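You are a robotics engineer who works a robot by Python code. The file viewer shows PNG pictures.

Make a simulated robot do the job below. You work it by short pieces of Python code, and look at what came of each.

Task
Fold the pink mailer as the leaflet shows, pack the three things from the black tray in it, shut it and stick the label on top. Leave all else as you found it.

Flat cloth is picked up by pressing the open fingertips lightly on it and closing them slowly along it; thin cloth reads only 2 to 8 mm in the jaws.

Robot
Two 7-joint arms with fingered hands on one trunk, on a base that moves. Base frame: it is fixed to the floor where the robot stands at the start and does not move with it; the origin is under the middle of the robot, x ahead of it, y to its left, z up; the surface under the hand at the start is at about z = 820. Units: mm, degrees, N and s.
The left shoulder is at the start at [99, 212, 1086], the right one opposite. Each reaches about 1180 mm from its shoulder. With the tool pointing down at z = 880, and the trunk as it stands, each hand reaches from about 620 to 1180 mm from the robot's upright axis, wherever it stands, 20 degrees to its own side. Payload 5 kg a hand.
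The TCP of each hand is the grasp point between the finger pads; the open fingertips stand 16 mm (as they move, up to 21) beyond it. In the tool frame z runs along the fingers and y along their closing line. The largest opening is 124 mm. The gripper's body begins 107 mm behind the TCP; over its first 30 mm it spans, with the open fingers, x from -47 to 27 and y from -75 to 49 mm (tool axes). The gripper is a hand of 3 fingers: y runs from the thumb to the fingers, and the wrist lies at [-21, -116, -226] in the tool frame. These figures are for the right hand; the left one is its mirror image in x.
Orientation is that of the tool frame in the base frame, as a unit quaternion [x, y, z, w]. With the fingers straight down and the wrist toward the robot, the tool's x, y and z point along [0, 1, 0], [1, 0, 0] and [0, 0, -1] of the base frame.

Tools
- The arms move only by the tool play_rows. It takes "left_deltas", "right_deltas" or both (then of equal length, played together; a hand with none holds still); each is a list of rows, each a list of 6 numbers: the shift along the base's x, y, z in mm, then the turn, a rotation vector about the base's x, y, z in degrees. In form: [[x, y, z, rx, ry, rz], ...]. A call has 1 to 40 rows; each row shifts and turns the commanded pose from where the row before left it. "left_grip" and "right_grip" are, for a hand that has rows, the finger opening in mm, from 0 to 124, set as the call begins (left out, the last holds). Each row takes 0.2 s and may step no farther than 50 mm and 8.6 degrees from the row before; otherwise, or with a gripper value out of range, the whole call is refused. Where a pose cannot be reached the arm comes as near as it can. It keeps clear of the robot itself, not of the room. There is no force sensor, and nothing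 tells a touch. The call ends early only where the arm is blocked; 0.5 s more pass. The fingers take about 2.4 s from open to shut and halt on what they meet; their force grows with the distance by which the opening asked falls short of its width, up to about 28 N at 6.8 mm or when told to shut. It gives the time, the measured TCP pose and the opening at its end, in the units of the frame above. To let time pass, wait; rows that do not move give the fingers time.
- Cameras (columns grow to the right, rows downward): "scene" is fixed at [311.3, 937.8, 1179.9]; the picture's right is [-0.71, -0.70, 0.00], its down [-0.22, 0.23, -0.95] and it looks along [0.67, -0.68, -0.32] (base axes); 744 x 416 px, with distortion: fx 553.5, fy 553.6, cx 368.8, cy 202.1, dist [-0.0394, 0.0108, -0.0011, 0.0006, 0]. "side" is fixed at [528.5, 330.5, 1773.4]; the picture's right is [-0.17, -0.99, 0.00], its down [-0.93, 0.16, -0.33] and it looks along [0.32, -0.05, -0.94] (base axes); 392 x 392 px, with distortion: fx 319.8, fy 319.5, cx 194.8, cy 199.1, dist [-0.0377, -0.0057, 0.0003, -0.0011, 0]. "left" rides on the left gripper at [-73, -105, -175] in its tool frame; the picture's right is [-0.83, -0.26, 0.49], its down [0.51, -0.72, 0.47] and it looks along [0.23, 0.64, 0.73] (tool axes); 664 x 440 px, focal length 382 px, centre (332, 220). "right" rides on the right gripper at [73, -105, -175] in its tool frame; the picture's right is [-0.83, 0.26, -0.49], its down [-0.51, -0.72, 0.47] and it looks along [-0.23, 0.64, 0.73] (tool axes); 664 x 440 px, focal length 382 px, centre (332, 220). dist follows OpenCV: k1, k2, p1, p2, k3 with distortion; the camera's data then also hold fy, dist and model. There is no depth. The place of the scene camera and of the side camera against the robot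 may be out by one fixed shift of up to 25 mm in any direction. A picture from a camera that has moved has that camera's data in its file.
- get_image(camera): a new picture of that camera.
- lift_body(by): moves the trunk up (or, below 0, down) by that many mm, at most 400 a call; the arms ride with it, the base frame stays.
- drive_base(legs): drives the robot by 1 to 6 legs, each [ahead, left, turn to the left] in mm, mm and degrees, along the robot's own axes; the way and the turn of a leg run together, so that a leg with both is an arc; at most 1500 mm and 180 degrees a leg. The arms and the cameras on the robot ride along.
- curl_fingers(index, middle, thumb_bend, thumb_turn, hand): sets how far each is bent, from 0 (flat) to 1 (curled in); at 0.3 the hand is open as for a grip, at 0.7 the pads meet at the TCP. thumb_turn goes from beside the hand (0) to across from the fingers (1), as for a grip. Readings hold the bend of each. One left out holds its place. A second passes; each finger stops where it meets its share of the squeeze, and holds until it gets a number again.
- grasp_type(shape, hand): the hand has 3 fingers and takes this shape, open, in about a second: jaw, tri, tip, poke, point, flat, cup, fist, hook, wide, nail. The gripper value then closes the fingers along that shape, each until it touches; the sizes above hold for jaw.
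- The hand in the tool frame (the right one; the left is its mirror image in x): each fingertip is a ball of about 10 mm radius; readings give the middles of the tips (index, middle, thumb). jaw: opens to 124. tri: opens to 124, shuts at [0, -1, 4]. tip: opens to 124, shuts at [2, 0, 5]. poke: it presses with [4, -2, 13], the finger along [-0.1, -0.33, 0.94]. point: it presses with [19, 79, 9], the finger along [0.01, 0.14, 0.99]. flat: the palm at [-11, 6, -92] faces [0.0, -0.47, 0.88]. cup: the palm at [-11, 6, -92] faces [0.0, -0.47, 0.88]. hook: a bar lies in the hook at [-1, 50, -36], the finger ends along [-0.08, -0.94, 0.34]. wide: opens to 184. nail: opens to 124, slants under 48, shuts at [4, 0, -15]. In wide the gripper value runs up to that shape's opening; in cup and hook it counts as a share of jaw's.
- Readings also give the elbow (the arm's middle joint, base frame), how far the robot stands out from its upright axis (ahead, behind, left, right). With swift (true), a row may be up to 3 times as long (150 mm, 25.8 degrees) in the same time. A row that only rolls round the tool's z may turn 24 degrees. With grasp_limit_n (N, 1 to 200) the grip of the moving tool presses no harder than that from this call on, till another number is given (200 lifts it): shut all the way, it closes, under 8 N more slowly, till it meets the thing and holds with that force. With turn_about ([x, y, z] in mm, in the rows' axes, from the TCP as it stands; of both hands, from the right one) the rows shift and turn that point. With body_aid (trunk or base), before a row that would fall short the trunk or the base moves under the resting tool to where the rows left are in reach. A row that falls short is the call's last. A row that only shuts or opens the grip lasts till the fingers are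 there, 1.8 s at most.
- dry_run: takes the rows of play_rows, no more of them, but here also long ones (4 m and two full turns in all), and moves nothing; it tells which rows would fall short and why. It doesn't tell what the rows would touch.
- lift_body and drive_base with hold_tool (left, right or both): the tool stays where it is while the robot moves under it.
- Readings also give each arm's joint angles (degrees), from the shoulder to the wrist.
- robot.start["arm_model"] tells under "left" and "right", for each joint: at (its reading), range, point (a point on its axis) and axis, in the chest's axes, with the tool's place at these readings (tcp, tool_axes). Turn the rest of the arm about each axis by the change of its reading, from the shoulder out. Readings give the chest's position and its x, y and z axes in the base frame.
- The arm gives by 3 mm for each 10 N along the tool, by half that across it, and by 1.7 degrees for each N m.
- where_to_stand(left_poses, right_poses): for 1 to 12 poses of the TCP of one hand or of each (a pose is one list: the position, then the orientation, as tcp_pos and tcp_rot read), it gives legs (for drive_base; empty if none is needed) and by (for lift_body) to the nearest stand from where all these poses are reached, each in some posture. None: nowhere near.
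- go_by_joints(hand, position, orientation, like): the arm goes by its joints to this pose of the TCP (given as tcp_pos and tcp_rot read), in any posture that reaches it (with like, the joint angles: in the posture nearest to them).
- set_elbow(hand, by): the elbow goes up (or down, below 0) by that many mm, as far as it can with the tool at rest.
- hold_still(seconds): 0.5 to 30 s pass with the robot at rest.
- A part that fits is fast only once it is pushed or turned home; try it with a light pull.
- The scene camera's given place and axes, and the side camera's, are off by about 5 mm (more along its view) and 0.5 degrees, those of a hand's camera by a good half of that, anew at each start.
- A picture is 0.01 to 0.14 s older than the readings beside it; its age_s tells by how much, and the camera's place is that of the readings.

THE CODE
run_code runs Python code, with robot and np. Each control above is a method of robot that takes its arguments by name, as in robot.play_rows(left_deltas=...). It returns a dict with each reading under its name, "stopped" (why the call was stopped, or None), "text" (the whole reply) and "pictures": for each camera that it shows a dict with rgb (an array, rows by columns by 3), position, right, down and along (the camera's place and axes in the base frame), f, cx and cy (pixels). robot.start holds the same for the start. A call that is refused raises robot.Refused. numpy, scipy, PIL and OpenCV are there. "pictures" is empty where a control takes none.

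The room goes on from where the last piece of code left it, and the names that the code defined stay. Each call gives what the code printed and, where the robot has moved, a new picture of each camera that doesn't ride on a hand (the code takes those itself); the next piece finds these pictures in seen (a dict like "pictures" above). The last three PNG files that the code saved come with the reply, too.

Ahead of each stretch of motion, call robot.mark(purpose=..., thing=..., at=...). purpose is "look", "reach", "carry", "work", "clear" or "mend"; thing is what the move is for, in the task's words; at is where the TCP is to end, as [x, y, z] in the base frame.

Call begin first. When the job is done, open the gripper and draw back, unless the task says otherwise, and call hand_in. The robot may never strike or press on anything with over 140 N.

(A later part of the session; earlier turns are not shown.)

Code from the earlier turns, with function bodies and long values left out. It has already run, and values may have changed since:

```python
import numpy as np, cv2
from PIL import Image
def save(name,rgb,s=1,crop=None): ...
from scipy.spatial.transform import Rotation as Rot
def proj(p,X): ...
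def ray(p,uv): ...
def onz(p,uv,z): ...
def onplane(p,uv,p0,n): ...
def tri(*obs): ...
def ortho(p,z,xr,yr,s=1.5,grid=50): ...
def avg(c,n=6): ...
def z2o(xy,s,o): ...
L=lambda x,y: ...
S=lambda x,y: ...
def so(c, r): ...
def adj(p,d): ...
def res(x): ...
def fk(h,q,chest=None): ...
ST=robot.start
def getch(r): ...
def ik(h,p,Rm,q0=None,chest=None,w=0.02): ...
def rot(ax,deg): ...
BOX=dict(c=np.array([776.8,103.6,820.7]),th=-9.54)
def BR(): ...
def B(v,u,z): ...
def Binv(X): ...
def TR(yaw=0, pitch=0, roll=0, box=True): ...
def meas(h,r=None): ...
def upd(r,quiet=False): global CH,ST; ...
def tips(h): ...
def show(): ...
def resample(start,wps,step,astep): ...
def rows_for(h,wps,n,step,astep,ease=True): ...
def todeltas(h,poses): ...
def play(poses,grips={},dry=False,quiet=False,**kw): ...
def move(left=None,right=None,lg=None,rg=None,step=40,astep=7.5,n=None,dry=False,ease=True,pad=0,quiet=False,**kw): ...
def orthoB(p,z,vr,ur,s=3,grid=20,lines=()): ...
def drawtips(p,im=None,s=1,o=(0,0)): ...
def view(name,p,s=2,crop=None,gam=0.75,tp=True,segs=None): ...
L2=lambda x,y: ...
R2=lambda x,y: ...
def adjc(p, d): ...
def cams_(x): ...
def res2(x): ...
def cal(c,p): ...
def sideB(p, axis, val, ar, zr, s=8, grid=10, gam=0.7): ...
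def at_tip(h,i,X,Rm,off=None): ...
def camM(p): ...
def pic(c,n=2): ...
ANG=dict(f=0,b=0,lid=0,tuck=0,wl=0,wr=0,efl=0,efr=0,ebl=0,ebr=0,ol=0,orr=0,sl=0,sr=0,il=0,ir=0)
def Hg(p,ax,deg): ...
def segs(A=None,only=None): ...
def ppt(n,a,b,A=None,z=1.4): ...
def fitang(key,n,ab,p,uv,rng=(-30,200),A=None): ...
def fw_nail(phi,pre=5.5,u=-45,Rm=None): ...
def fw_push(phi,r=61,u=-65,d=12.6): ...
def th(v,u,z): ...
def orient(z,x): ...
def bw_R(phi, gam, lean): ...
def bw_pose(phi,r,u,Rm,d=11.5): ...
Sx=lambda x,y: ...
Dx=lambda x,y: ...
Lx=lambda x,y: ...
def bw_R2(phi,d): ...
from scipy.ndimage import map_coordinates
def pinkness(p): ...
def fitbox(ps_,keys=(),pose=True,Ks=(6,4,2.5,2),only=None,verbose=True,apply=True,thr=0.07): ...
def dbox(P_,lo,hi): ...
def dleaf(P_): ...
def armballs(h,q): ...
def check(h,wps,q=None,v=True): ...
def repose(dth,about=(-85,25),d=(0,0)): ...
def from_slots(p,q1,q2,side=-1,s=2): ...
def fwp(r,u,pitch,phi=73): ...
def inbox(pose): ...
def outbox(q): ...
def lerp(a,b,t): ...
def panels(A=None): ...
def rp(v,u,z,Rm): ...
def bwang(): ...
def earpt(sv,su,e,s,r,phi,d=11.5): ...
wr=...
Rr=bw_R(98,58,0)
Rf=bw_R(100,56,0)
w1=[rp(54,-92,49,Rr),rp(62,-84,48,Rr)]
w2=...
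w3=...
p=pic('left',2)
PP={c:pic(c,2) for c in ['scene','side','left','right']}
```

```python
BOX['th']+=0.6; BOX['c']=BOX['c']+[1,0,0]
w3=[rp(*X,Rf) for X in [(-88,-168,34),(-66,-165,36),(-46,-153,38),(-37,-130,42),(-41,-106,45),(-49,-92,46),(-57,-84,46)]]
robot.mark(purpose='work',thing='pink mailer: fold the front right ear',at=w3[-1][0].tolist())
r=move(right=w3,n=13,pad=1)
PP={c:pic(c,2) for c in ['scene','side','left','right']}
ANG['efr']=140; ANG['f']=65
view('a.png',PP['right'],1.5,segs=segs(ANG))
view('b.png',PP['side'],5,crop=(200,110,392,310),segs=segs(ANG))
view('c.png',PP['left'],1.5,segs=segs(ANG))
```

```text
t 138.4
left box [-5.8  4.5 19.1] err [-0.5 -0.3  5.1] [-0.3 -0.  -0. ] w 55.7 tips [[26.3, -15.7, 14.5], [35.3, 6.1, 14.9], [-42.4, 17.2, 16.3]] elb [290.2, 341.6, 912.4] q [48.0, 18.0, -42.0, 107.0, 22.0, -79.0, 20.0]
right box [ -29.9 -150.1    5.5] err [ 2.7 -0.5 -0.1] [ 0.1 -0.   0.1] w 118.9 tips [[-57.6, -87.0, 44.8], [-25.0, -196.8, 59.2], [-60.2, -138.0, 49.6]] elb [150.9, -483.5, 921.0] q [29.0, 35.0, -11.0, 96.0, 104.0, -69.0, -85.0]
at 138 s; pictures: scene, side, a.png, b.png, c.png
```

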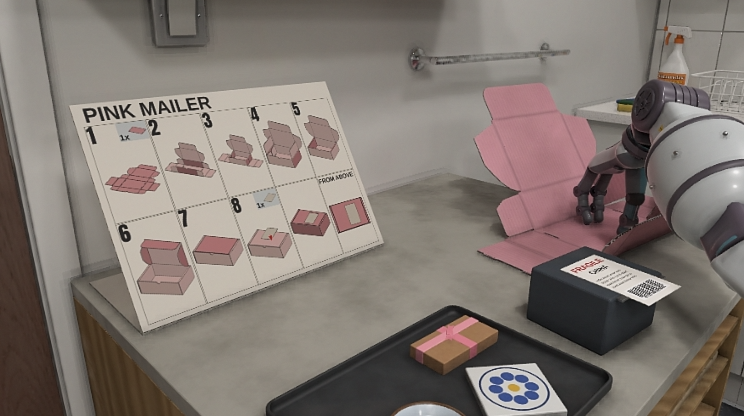

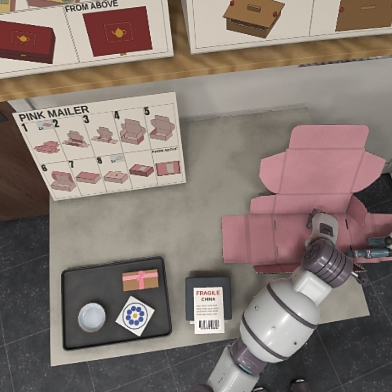

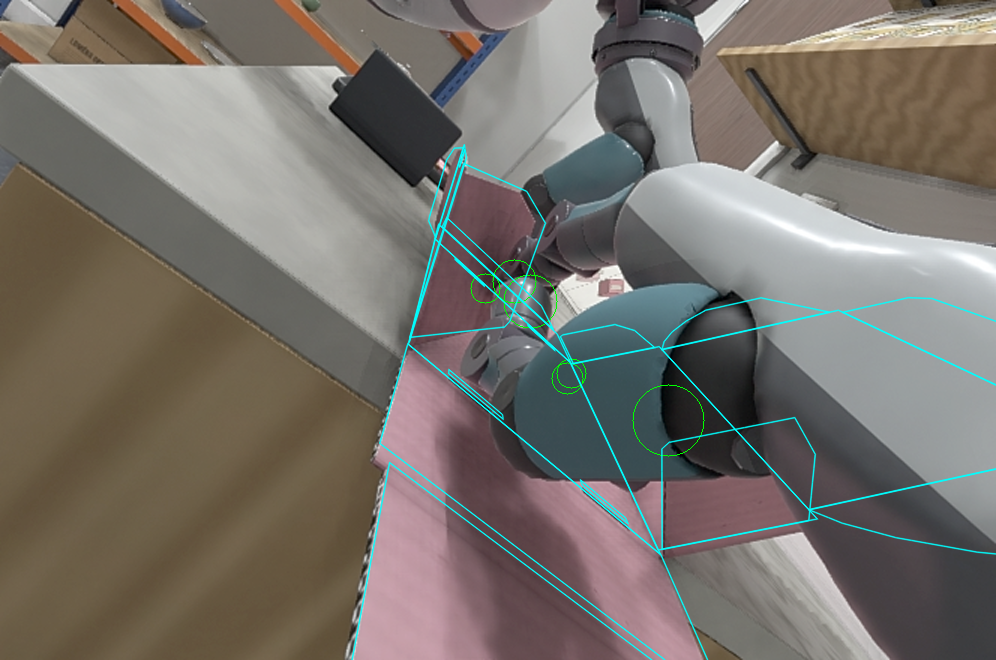

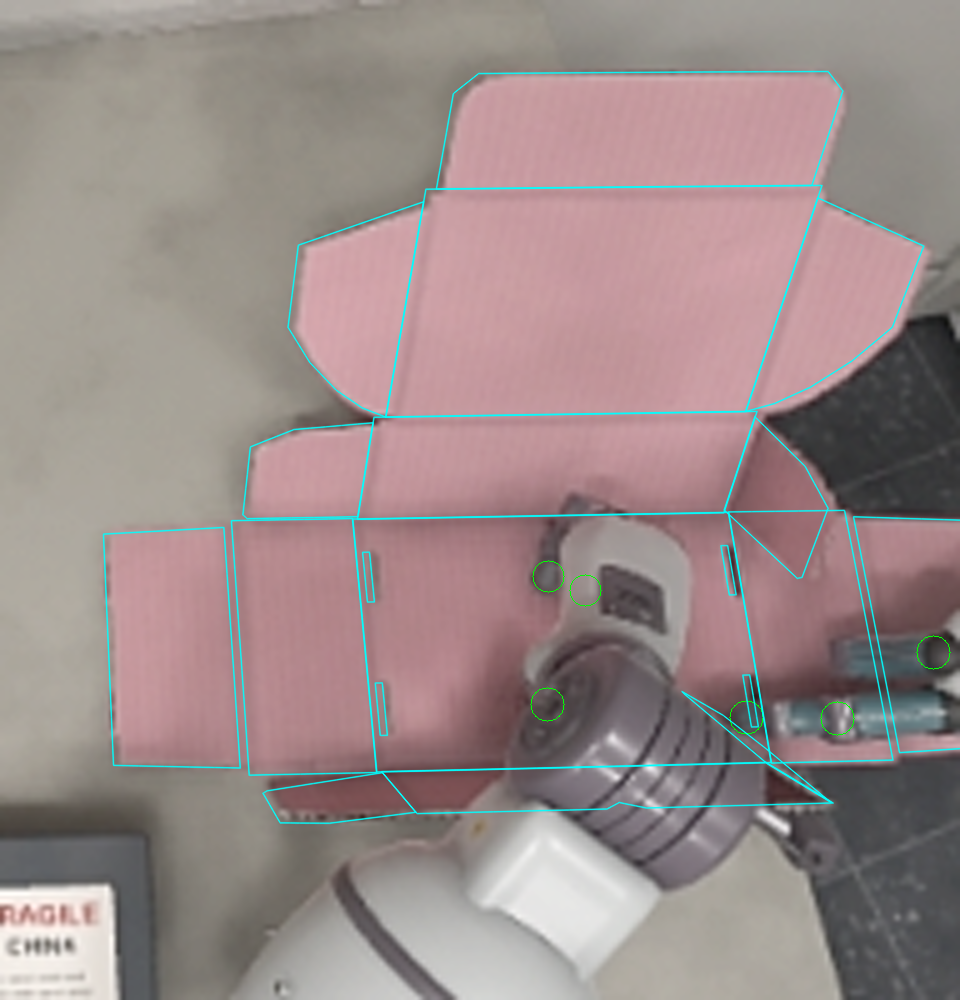

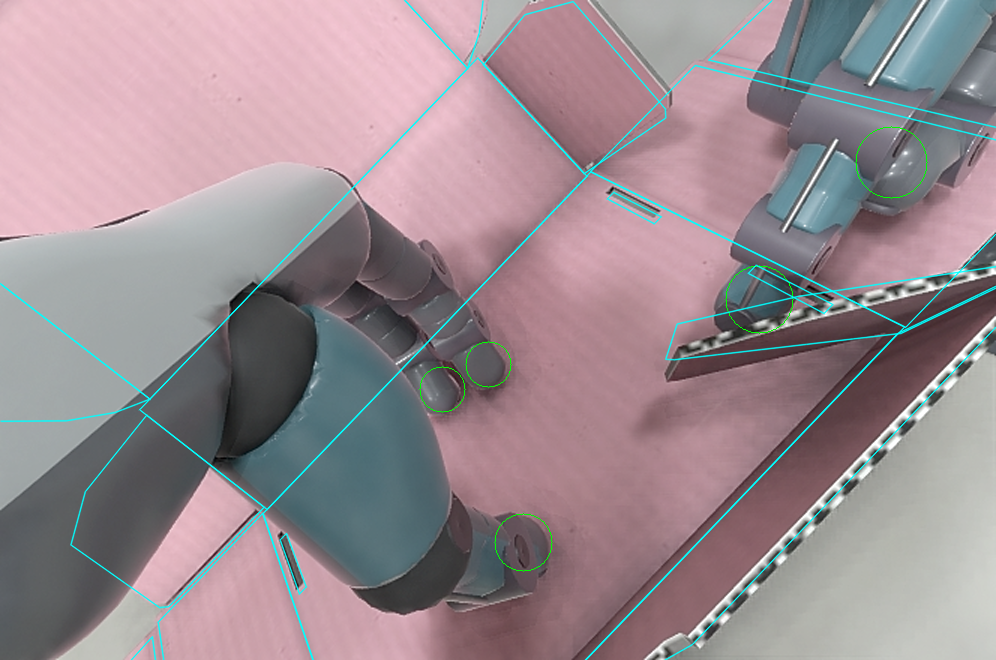

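```python
from scipy.optimize import brentq
def arc(a,b,L,out,n=9):
    a=np.array(a,float); b=np.array(b,float); d=np.linalg.norm(b-a); e=(b-a)/d; o=np.array(out,float); o-=e*(o@e); o/=np.linalg.norm(o)
    if d>=L-.05: return np.linspace(a,b,n)
    t=brentq(lambda t:np.sin(t)/t-d/L,1e-4,3.1); R_=L/2/t; s=np.linspace(-t,t,n)
    return (a+b)/2+R_*np.sin(s)[:,None]*e+R_*(np.cos(s)-np.cos(t))[:,None]*o
def handballs(h,T=None):
    m=np.array([1 if h=='right' else -1,1,1]); T=np.array(ST[h+'_fingertips'])*m if T is None else np.array(T,float)
    C=[];r=[];nm=[]
    for k,(a,L,o,rr) in enumerate([((14,38,-98),109,(0,1,.3),np.linspace(13,10,9)),((-20,38,-100),116,(0,1,.3),np.linspace(13,10,9)),((3,-40,-118),130,(0,-1,.3),np.array([22,20,18,16,15,13,12,11,10]))]):
        C+=list(arc(a,T[k],L,o)); r+=list(rr); nm+=[['ix','md','th'][k]+str(i) for i in range(9)]
    for c_,r_,n_ in [((-4,15,-115),30,'palm'),((-6,-20,-140),34,'palm2'),((-12,-60,-175),38,'cuff'),((73,-105,-175),24,'cam'),((-21,-116,-226),52,'wrist')]: C.append(np.array(c_,float)); r.append(r_); nm.append(n_)
    return np.array(C)*m,np.array(r),nm
def pdist(C,T,P):
    Ti=np.linalg.inv(T); L=C@Ti[:3,:3].T+Ti[:3,3]; Q=(P@Ti[:3,:3].T+Ti[:3,3])[:,:2].astype(np.float32)
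    d2=np.array([max(0,-cv2.pointPolygonTest(Q,(float(a),float(b)),True)) for a,b in L[:,:2]]); return np.hypot(d2,L[:,2]-1.4)-0.8
def tabledist(W):
    ye=-147-(W[:,0]-427)*(18/703); d=np.stack([np.maximum(427-W[:,0],0),np.maximum(ye-W[:,1],0),np.maximum(W[:,2]-820,0)],1); return np.linalg.norm(d,axis=1)
def clear(h,pose,A=None,T=None,lim=12):
    C,r,nm=handballs(h,T); W=pose[0]+C@pose[1].T; X=Binv(W); out={}
    for n,(Tm,P) in panels(A).items():
        if n.startswith('slot'): continue
        d=pdist(X,Tm,P)-r; i=int(d.argmin())
        if d[i]<lim: out[n]=(nm[i],round(float(d[i])))
    d=tabledist(W)-r; i=int(d.argmin())
    if d[i]<lim: out['table']=(nm[i],round(float(d[i])))
    return out
def pathclear(h,wps,n,A=None,T=None,lim=12):
    for k,ps in enumerate(rows_for(h,wps,n,40,7.5,True)): 
        c=clear(h,ps,A,T,lim)
        if c: print(k,Binv(ps[0]).round(0),c)
def RW(yaw=0,dip=0,roll=0):
    # right hand across the right end: z toward +u, y toward +v; yaw>0 lets the fingers lead, roll>0 lifts the fingers
    return BR()@rot([0,0,1],yaw)@rot([1,0,0],-dip)@rot([0,1,0],-roll)@np.array([[0,0,1],[1,0,0],[0,1,0]],float).T
print((BR().T@RW(8,0,3)).round(2))
ANG['efr']=73
from scipy.spatial.transform import Slerp
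def rmix(Ra,Rb,t): return Slerp([0,1],Rot.from_matrix([Ra,Rb]))(t).as_matrix()
Re=RW(8,-10,3)
w4=[rp(-38,-122,50,Rf),rp(-20,-175,60,rmix(Rf,Re,.15)),rp(25,-240,66,rmix(Rf,Re,.45)),rp(80,-295,45,rmix(Rf,Re,.75)),(B(40,-300,-35),Re)]
check('right',w4+[(B(40,-150,-40),Re),(B(40,-105,30),RW(8,0,3)),(B(0,-95,30),RW(0,0,3))])
pathclear('right',w4,17)
```

```text
[[-0.05  0.99 -0.14]
 [-0.01  0.14  0.99]
 [ 1.    0.05  0.  ]]
[ -14. -188.   10.] [ 31.  37. -10.  92. 106. -72. -87.] err 0.0 elb [ 156. -494.  934.] {}
[ -12. -236.    7.] [ 31.  37.  -7.  84. 115. -77. -81.] err 0.0 elb [ 156. -498.  937.] {}
[  -4. -284.    3.] [ 32.  36.  -5.  69. 128. -82. -63.] err 0.0 elb [ 165. -490.  934.] {}
[  17. -318.   -4.] [ 32.  34.  -4.  59. 138. -80. -41.] err 0.0 elb [ 169. -478.  926.] {}
[  40. -300.  -35.] [ 30.  30.  -6.  57. 143. -70. -23.] err 0.0 elb [ 160. -452.  907.] {}
[  40. -150.  -40.] [ 29.  23. -10.  65. 139. -58. -24.] err 0.0 elb [ 158. -391.  876.] {}
[  40. -105.   30.] [ 28.  30. -16.  84. 130. -42. -13.] err 0.0 elb [ 144. -440.  896.] {}
[  0. -95.  30.] [ 19.  29. -14.  94. 128. -30. -13.] err 0.0 elb [  80. -434.  883.] {}
0 [ -22. -171.    8.] {'efr': ('ix5', -12)}
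1 [ -13. -199.    9.] {'efr': ('ix8', -8)}
at 138 s; pictures: none, as the robot has not moved
```

```python
robot.mark(purpose='reach',thing='pink mailer: right side wall, from below',at=w4[-1][0].tolist())
r=move(right=w4,n=17,quiet=True)
upd(robot.grasp_type(shape='wide',hand='right'))
PP={c:pic(c,2) for c in ['scene','side','left','right']}
print(ST['right_fingertips'])
view('a.png',PP['right'],1.5,segs=segs(ANG))
view('b.png',PP['side'],5,crop=(200,110,392,310),segs=segs(ANG))
view('c.png',PP['left'],1.5,segs=segs(ANG))
```

```text
t 143.2
left box [-5.8  4.4 19.6] err [-0.5 -0.4  5.6] [-0.3 -0.  -0. ] w 53.9 tips [[25.4, -15.3, 15.0], [35.3, 6.0, 15.4], [-42.3, 17.5, 15.3]] elb [290.8, 340.6, 912.0] q [48.0, 18.0, -42.0, 107.0, 22.0, -79.0, 20.0]
right box [  42.  -300.1  -35.7] err [ 2.  -0.1 -0.7] [-0.3 -0.1 -0.1] w 152.9 tips [[144.4, -306.9, -25.1], [141.1, -301.4, -48.0], [-53.9, -327.4, -40.7]] elb [164.4, -447.7, 900.5] q [31.0, 30.0, -4.0, 56.0, 140.0, -71.0, -22.0]
[[8.5, 101.1, -18.7], [-14.9, 97.4, -16.8], [2.7, -98.7, -14.4]]
at 143 s; pictures: scene, side, a.png, b.png, c.png
```

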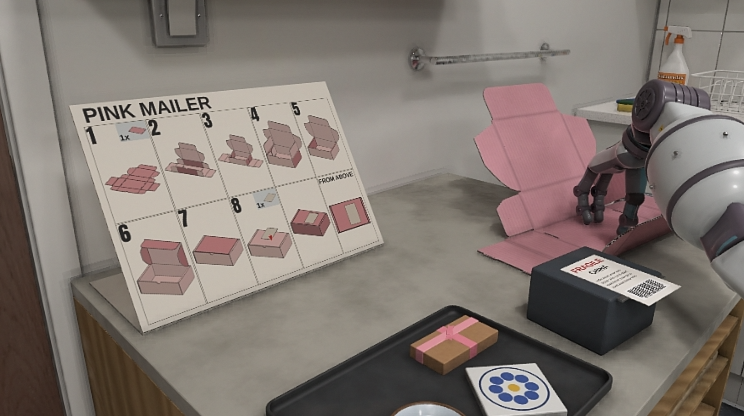

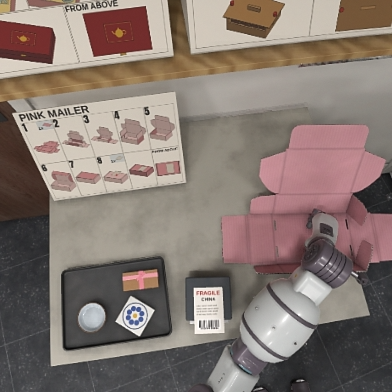

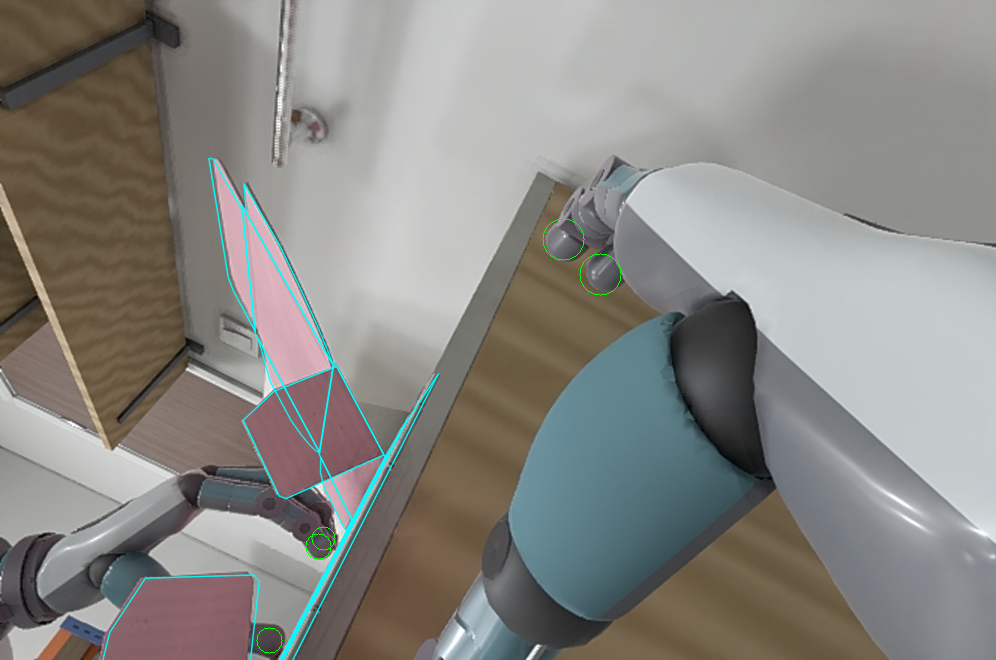

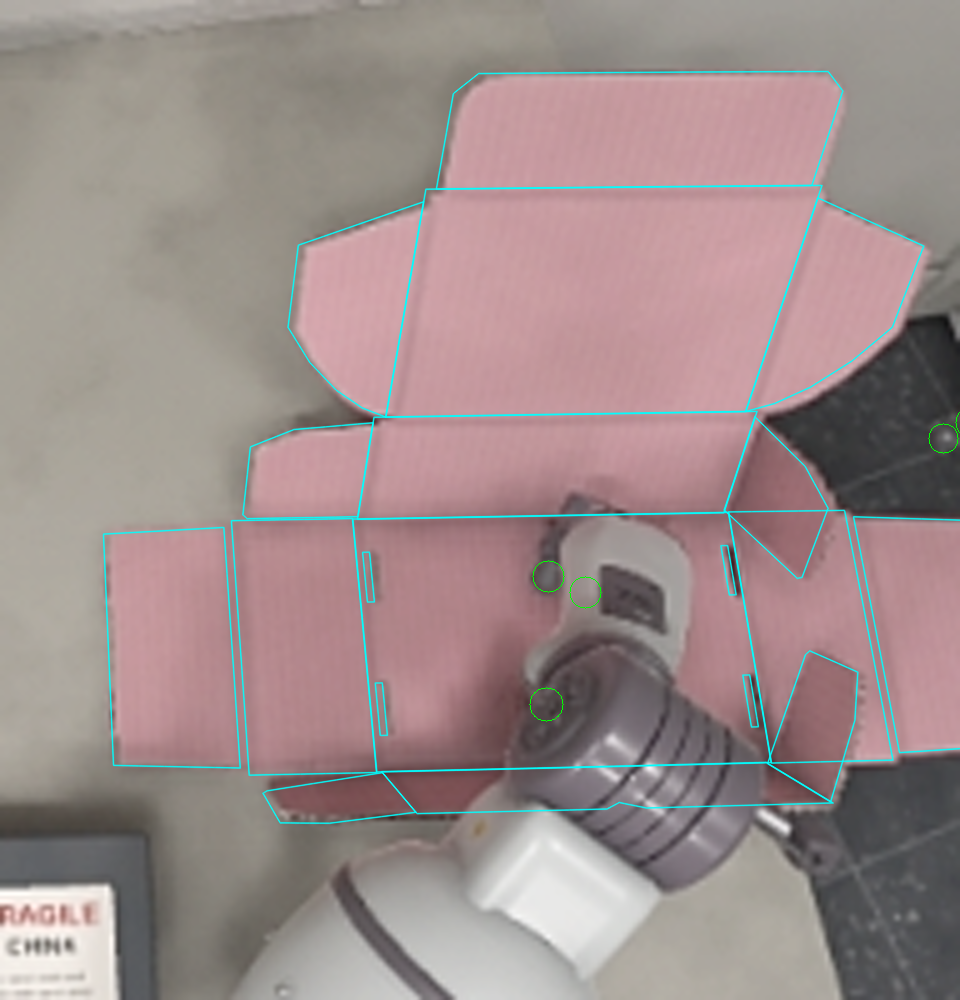

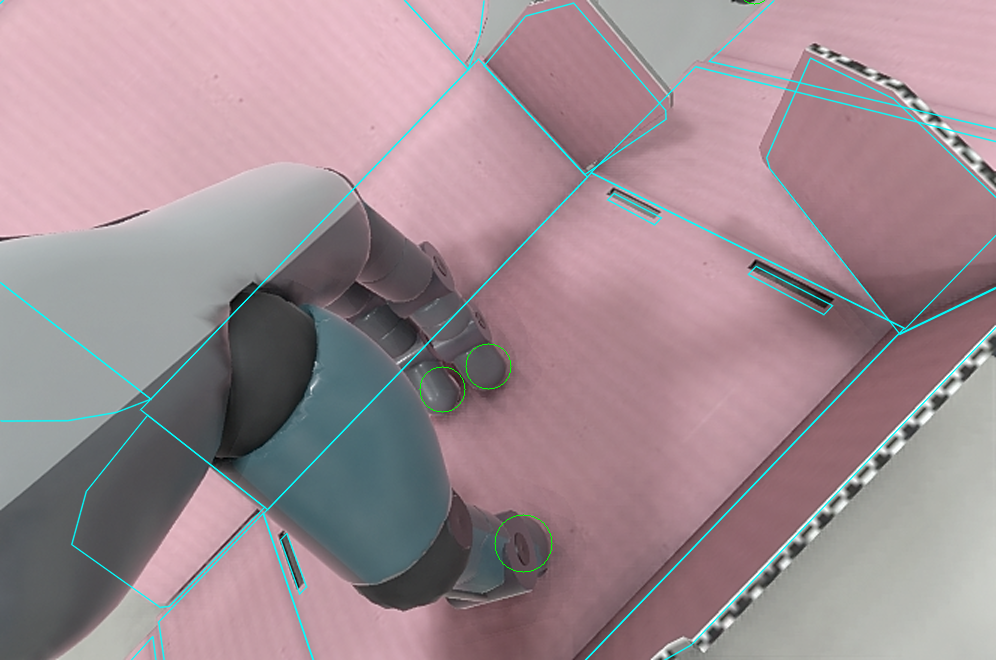

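```python
p=pic('right',3); upd(robot.get_image(camera='right'),True)
print(ST['right_fingertips'],ST['right_grip_width'],{k:v for k,v in ST.items() if 'bend' in k or 'curl' in k})
def toolplane(p,h,x,yr,zr,s=5):
    pos,Rm=meas(h); ys=np.arange(yr[0],yr[1],1/s); zs=np.arange(zr[1],zr[0],-1/s); Y,Z=np.meshgrid(ys,zs)
    X=pos+np.stack([np.full_like(Y,x),Y,Z],-1)@Rm.T; uv=proj(p,X).astype(np.float32)
    im=np.ascontiguousarray(cv2.remap((255*(p['rgb']/255.)**.7).astype(np.uint8),uv[...,0],uv[...,1],cv2.INTER_CUBIC)); ov=im.copy()
    for z in range(int(np.ceil(zr[0]/20)*20),int(zr[1]),20):
        r_=int((zr[1]-z)*s); cv2.line(ov,(0,r_),(im.shape[1],r_),(0,255,255),1)
        for k in (im,ov): cv2.putText(k,str(z),(2,r_-2),0,0.4,(255,255,0),1)
    for y in range(int(np.ceil(yr[0]/20)*20),int(yr[1]),20):
        c=int((y-yr[0])*s); cv2.line(ov,(c,0),(c,im.shape[0]),(0,255,255),1)
        for k in (im,ov): cv2.putText(k,str(y),(c+2,12),0,0.4,(255,255,0),1)
    return cv2.addWeighted(im,.75,ov,.25,0)
Image.fromarray(toolplane(p,'right',18,(-130,150),(-130,30))).save('a.png')
view('b.png',p,8,crop=(340,80,470,220))
```

```text
[[8.5, 101.1, -18.7], [-14.9, 97.4, -16.8], [2.7, -98.7, -14.4]] 152.9 {'left_bend': [0.52, 0.52, 0.53, 1.0], 'right_bend': [0.15, 0.18, 0.01, 0.83]}
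at 143 s; pictures: a.png, b.png
```

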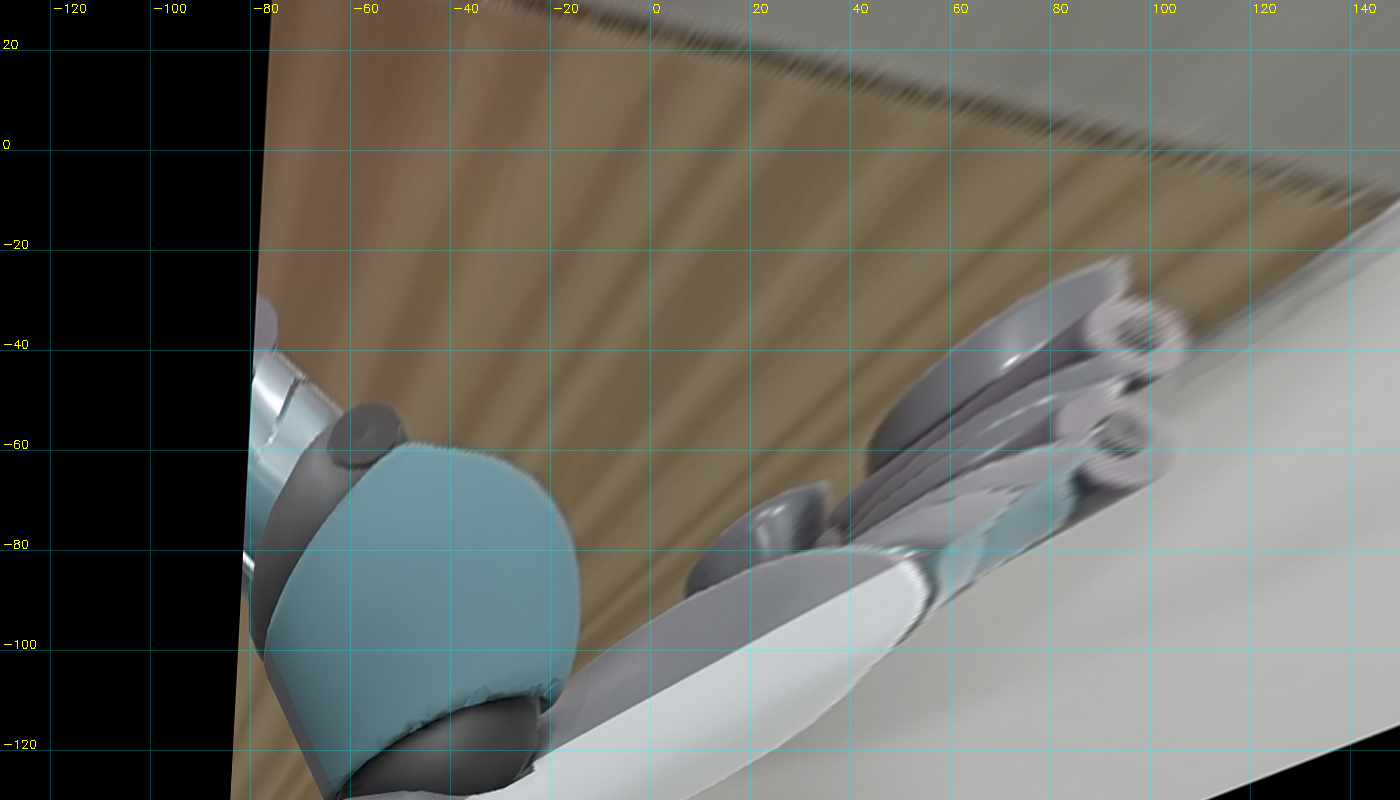

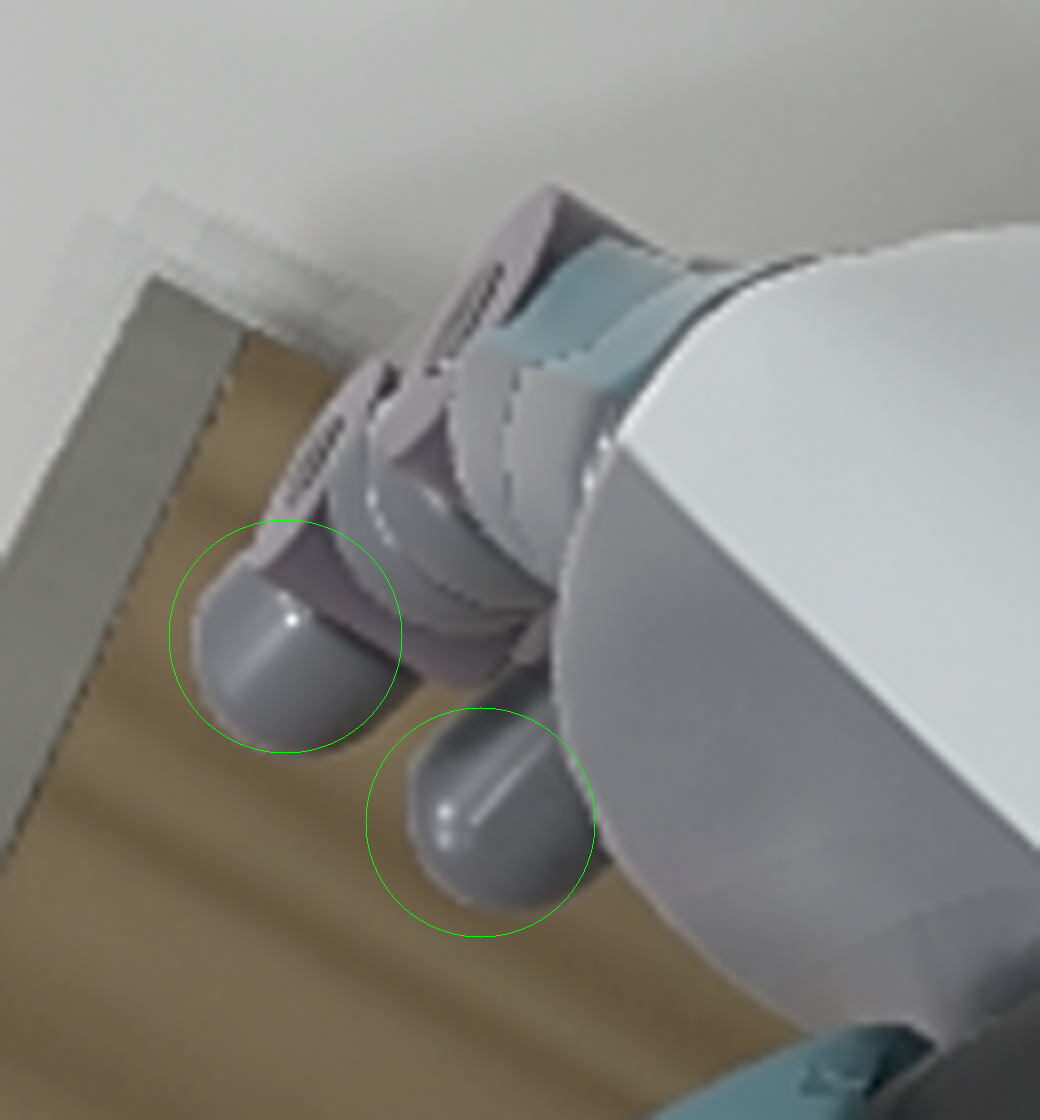

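```python
TH=np.array([2.7,-98.7,-14.4])
def swpt(al,r,v,su=-1,d=11.3):
    a=np.radians(al); w=r*np.cos(a)+d*np.sin(a); return (v,su*(119+w),1.4+r*np.sin(a)-d*np.cos(a))
def thp(X,Rm): return at_tip('right',2,(X[0]-2,X[1],X[2]),Rm,off=TH)
w5=[thp((-58,-240,-40),Re),thp((-60,-180,-30),Re)]+[thp(swpt(al,r_,-62),RW(8,dp,3)) for al,r_,dp in [(0,50,-10),(20,46,-9),(40,40,-7),(60,34,-4),(78,29,-2),(91,27,0)]]
check('right',w5)
for ps,al in zip(w5,[0,0,0,20,40,60,78,91]): print(al,clear('right',ps,{'orr':al}))
print(move(right=w5,dry=True,n=14)['stopped'])
```

```text
[  36. -213.  -35.] [ 29.  25.  -6.  64. 138. -63. -22.] err 0.0 elb [ 149. -413.  883.] {}
[  34. -153.  -25.] [ 28.  23.  -8.  69. 136. -58. -21.] err 0.0 elb [ 145. -392.  873.] {}
[  32. -142.   -5.] [ 27.  23.  -9.  73. 136. -55. -19.] err 0.0 elb [ 138. -395.  873.] {}
[  32. -139.   11.] [ 27.  24.  -9.  76. 135. -52. -17.] err 0.0 elb [ 133. -404.  876.] {}
[  32. -129.   23.] [ 26.  25. -10.  80. 133. -50. -15.] err 0.0 elb [ 132. -412.  879.] {}
[  32. -118.   29.] [ 27.  27. -12.  82. 131. -46. -13.] err 0.0 elb [ 132. -421.  884.] {}
[  32. -108.   30.] [ 27.  28. -13.  84. 129. -44. -12.] err 0.0 elb [ 133. -426.  886.] {}
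[  32. -102.   31.] [ 27.  28. -14.  85. 127. -42. -11.] err 0.0 elb [ 135. -432.  890.] {}
0 {}
0 {}
0 {'or': ('th8', 0), 'ir': ('palm', -2)}
20 {'or': ('th8', 1)}
40 {'or': ('th8', 1)}
60 {'efr': ('th8', 11), 'or': ('th8', 1)}
78 {'b': ('ix8', 10), 'efr': ('th8', 2), 'ebr': ('ix8', 10), 'or': ('th8', 1)}
91 {'b': ('ix7', 9), 'lid': ('ix8', 12), 'wr': ('ix8', 12), 'efr': ('th8', -4), 'ebr': ('ix7', 9), 'or': ('th8', 1)}
every row is in reach
right fingertips at the last pose, as now bent (base frame): [[789.0, -169.0, 864.0], [792.0, -168.0, 840.0], [586.0, -163.0, 846.0]]
None
at 143 s; pictures: scene, side
```

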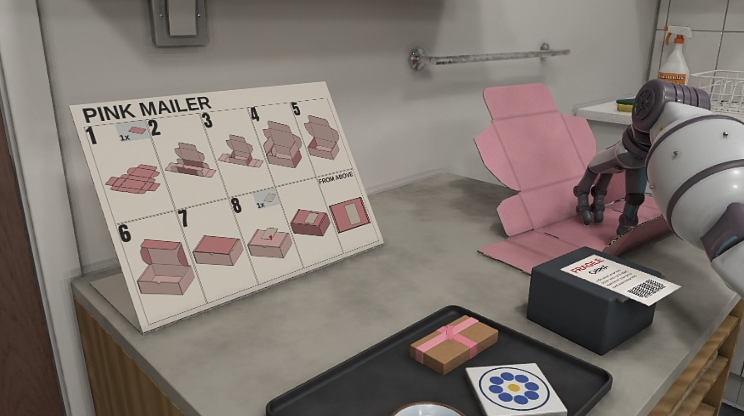

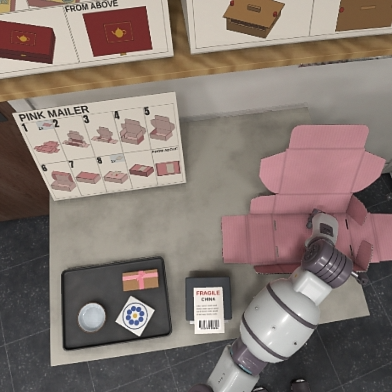

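```python
robot.mark(purpose='work',thing='pink mailer: raise the right side wall',at=w5[-1][0].tolist())
r=move(right=w5[:2],n=4,ease=False,quiet=True)
r=move(right=w5[2:],n=11)
PP={c:pic(c,2) for c in ['scene','side','left','right']}
ANG['orr']=90; ANG['efr']=90; ANG['ebr']=90; ANG['ir']=0
print(ST['right_fingertips'],ST['right_bend'])
view('a.png',PP['right'],1.5,segs=segs(ANG))
view('b.png',PP['side'],5,crop=(200,110,392,310),segs=segs(ANG))
view('c.png',PP['left'],1.5,segs=segs(ANG))
```

```text
t 148.0
left box [-6.   4.7 18.9] err [-0.6 -0.1  4.9] [ 0.2 -0.  -0.1] w 56.6 tips [[26.6, -16.5, 15.1], [34.4, 7.0, 14.8], [-41.9, 19.2, 15.0]] elb [292.0, 341.7, 909.7] q [48.0, 18.0, -42.0, 107.0, 22.0, -79.0, 20.0]
right box [  34.3 -104.2   31.8] err [ 2.5 -2.4  0.7] [0.2 0.1 0.7] w 183.8 tips [[136.5, -107.5, 45.4], [138.0, -106.2, 21.1], [-65.6, -139.5, 28.3]] elb [141.0, -427.1, 888.6] q [27.0, 28.0, -14.0, 84.0, 126.0, -44.0, -10.0]
[[8.5, 101.1, -18.7], [-15.8, 101.5, -17.7], [1.9, -104.1, -19.8]] [0.15, 0.16, 0.0, 1.0]
at 148 s; pictures: scene, side, a.png, b.png, c.png
```

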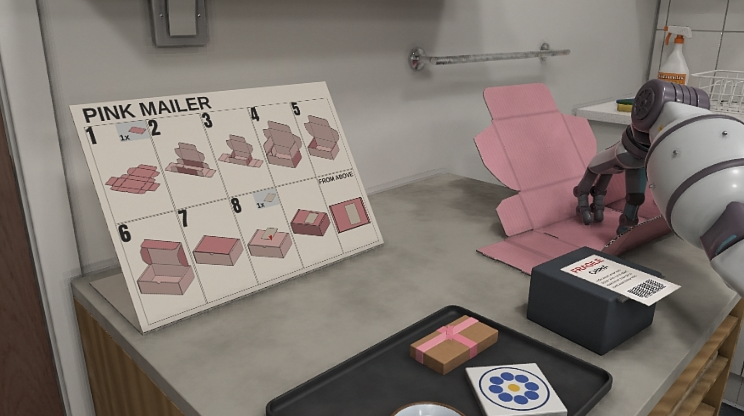

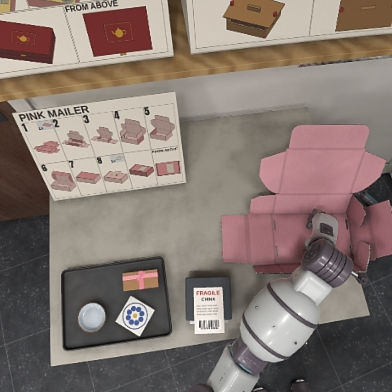

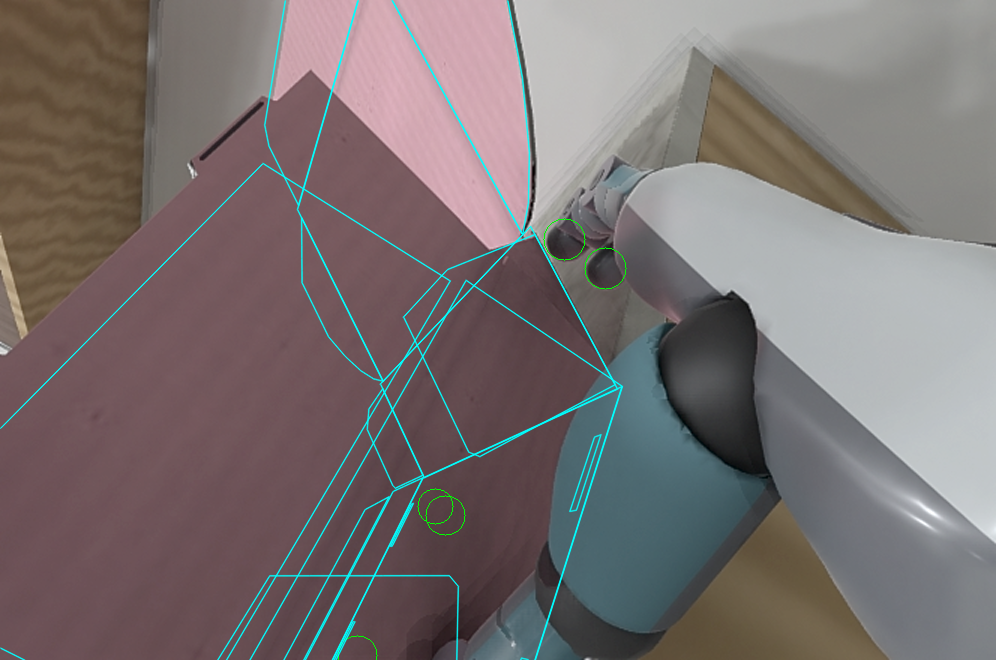

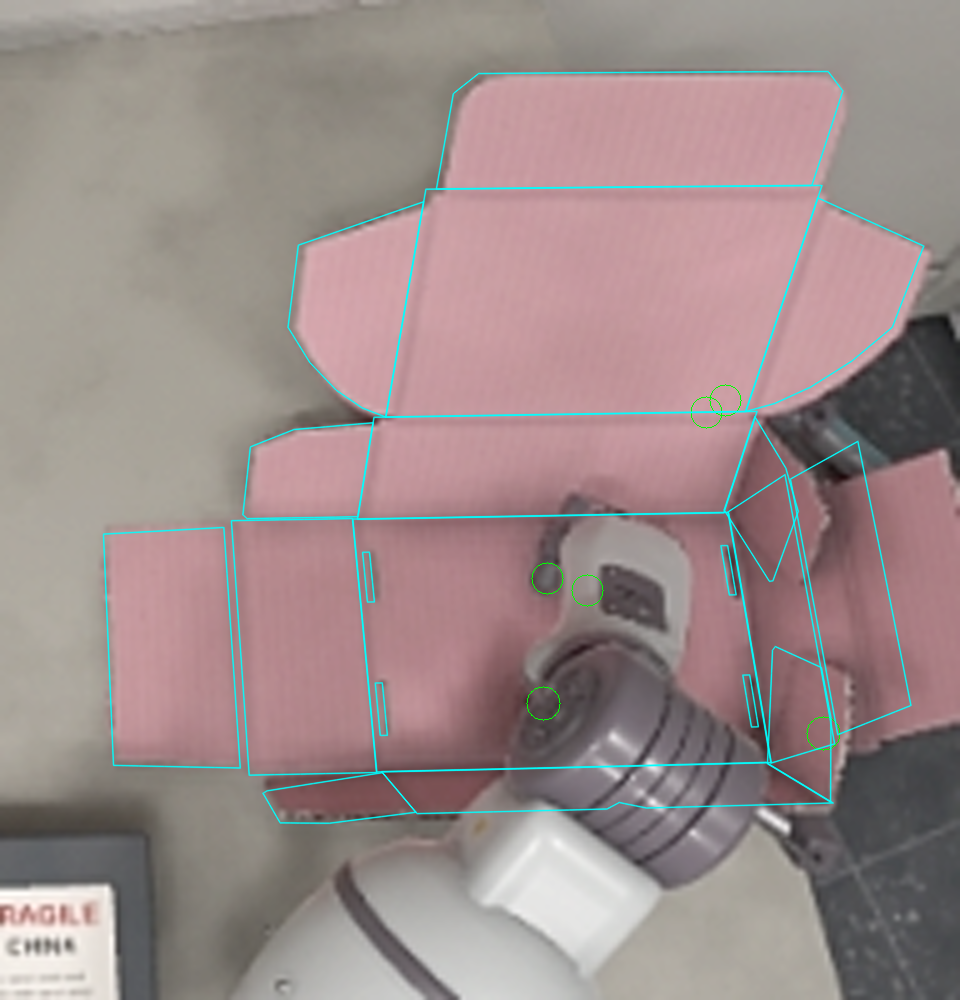

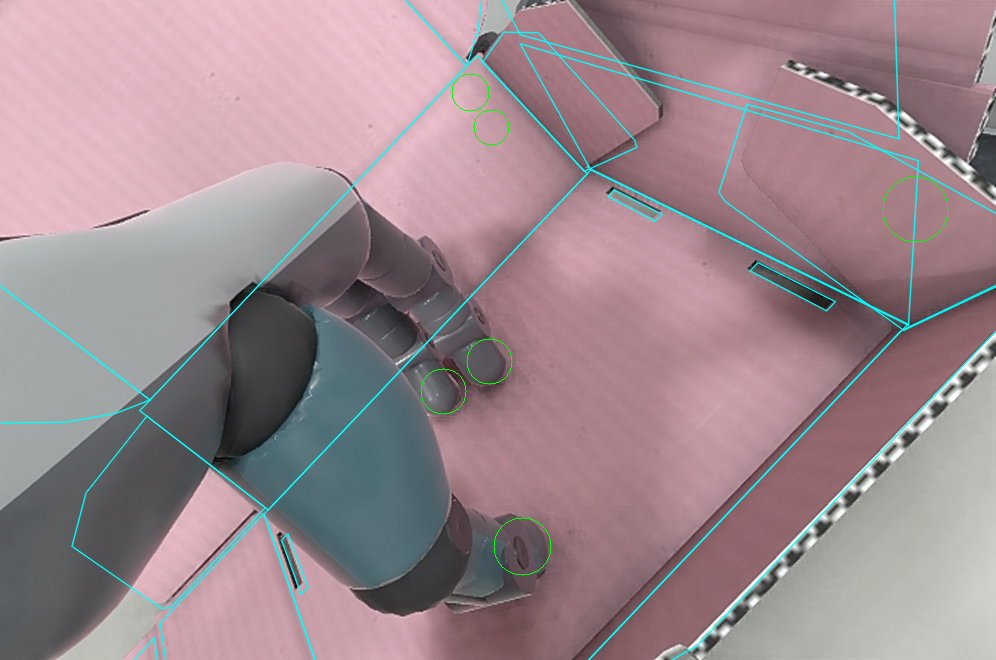

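```python
TH=np.array([1.9,-104.1,-19.8])
w6=[thp((-66,-129,27),RW(8,0,3)),thp((-72,-127,27),RW(7,0,3)),thp((-84,-127,27),RW(6,0,3)),thp((-97,-122,27),RW(4.5,0,3)),thp((-106,-116,27),RW(3,0,3))]
for ps in w6: print(Binv(ps[0]+ps[1]@[8.5,101.1,-18.7]).round(0))
r=move(right=w6,n=8,pad=1,grasp_limit_n=14)
PP={c:pic(c,2) for c in ['scene','side','left','right']}
ANG['orr']=80; ANG['b']=80; ANG['f']=80
view('a.png',PP['right'],1.5,segs=segs(ANG))
view('b.png',PP['side'],5,crop=(200,110,392,310),segs=segs(ANG))
view('c.png',PP['left'],1.5,segs=segs(ANG))
```

```text
[134. -99.  44.]
[ 129. -101.   44.]
[ 117. -105.   44.]
[ 105. -105.   44.]
[  96. -104.   44.]
t 150.1
left box [-6.3  5.  19.4] err [-0.9  0.1  5.4] [-0.2 -0.1 -0. ] w 54.5 tips [[24.9, -14.1, 15.1], [34.2, 7.1, 14.2], [-42.7, 17.0, 15.5]] elb [290.8, 343.8, 908.0] q [48.0, 19.0, -42.0, 107.0, 22.0, -79.0, 20.0]
right box [ -2.  -92.9  31.6] err [ 3.1 -2.2  1. ] [-0.4 -0.4  0.5] w 183.9 tips [[100.6, -105.7, 45.8], [101.2, -104.4, 22.0], [-103.4, -119.3, 25.3]] elb [88.8, -426.6, 877.9] q [20.0, 28.0, -12.0, 93.0, 124.0, -36.0, -10.0]
at 150 s; pictures: scene, side, a.png, b.png, c.png
```

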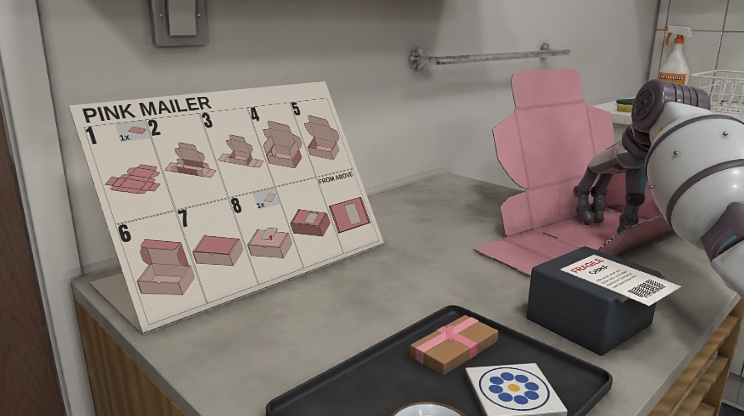

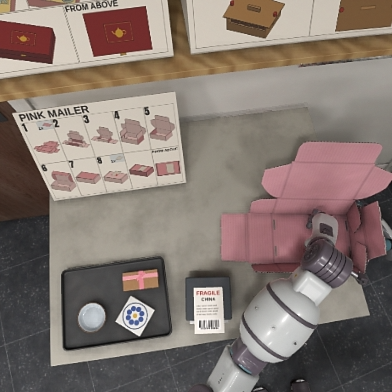

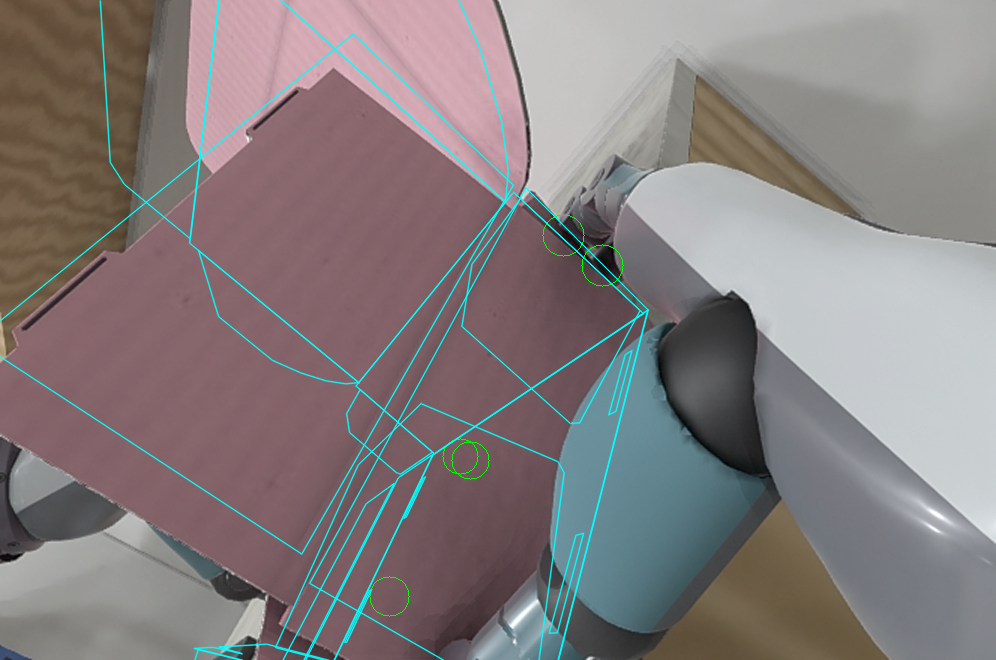

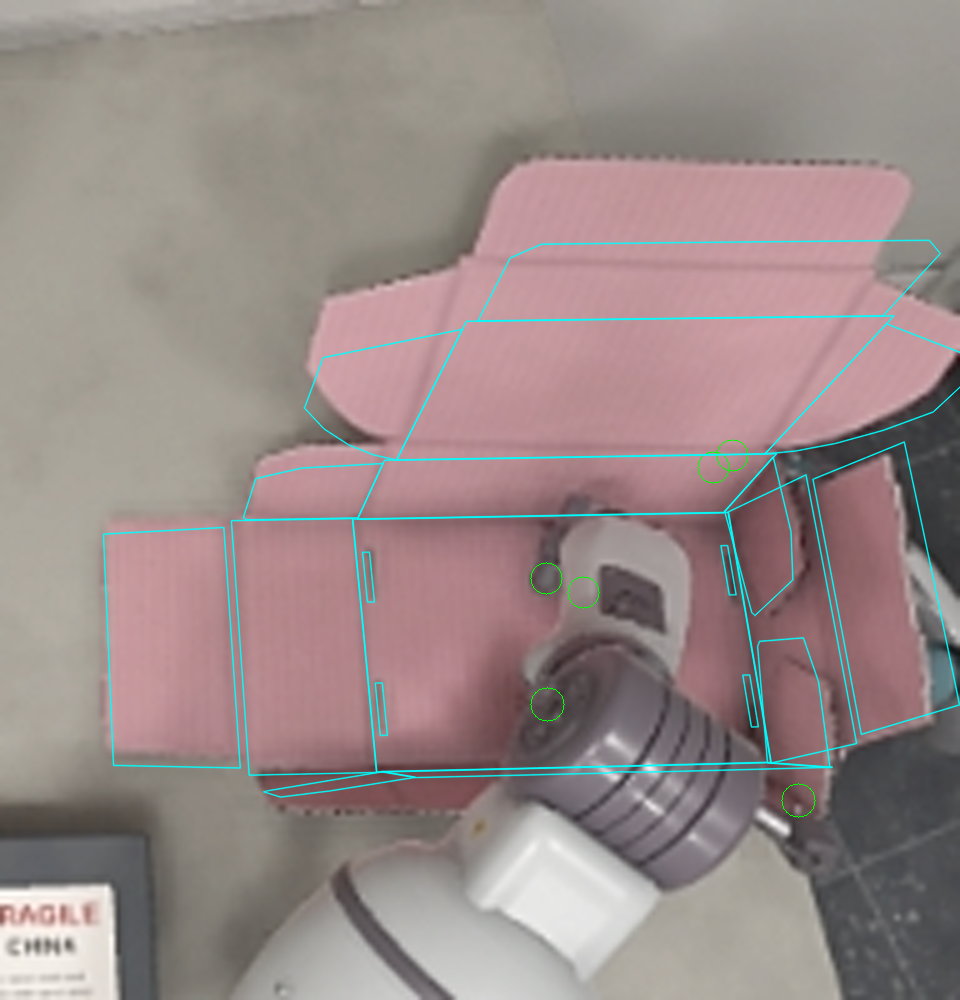

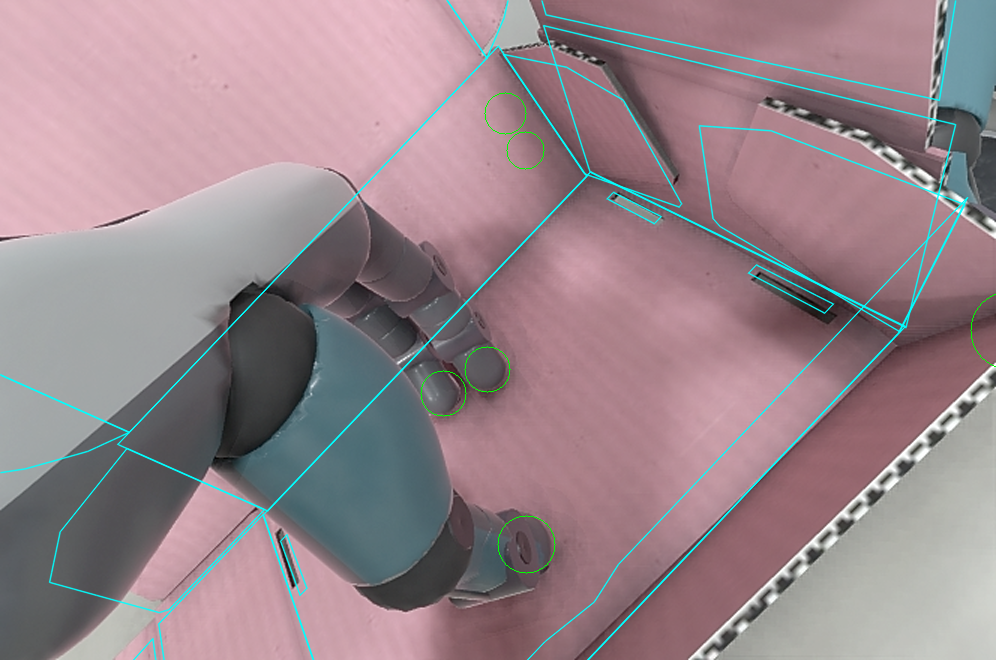

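```python
ANG['b']=70; ANG['f']=66; ANG['orr']=81
def slotfit(p,verbose=True,sides=(1,-1),apply=True):
    # dark/unpink blobs near the predicted slots -> pose
    pk=pinkness(p); g=p['rgb'].astype(float).mean(2); res=[]
    for s in sides:
        for sv in (1,-1):
            vs=np.arange(sv*40.75-32,sv*40.75+32,.5); us=np.arange(s*112.65-13,s*112.65+13,.5); V,U=np.meshgrid(vs,us,indexing='ij')
            X=BOX['c']+np.stack([V,U,np.full_like(V,1.6)],-1)@BR().T; uv=proj(p,X)
            if uv.min()<1 or uv[...,0].max()>g.shape[1]-2 or uv[...,1].max()>g.shape[0]-2: continue
            a=map_coordinates(pk,[uv[...,1],uv[...,0]],order=1); res.append(((s,sv),a,V,U))
    return res
a=orthoB(PP['left'],1.6,(-100,100),(-140,140),s=4)
Image.fromarray(a).save('a.png')
view('b.png',PP['side'],9,crop=(310,180,392,290))
```

```text
at 150 s; pictures: a.png, b.png
```

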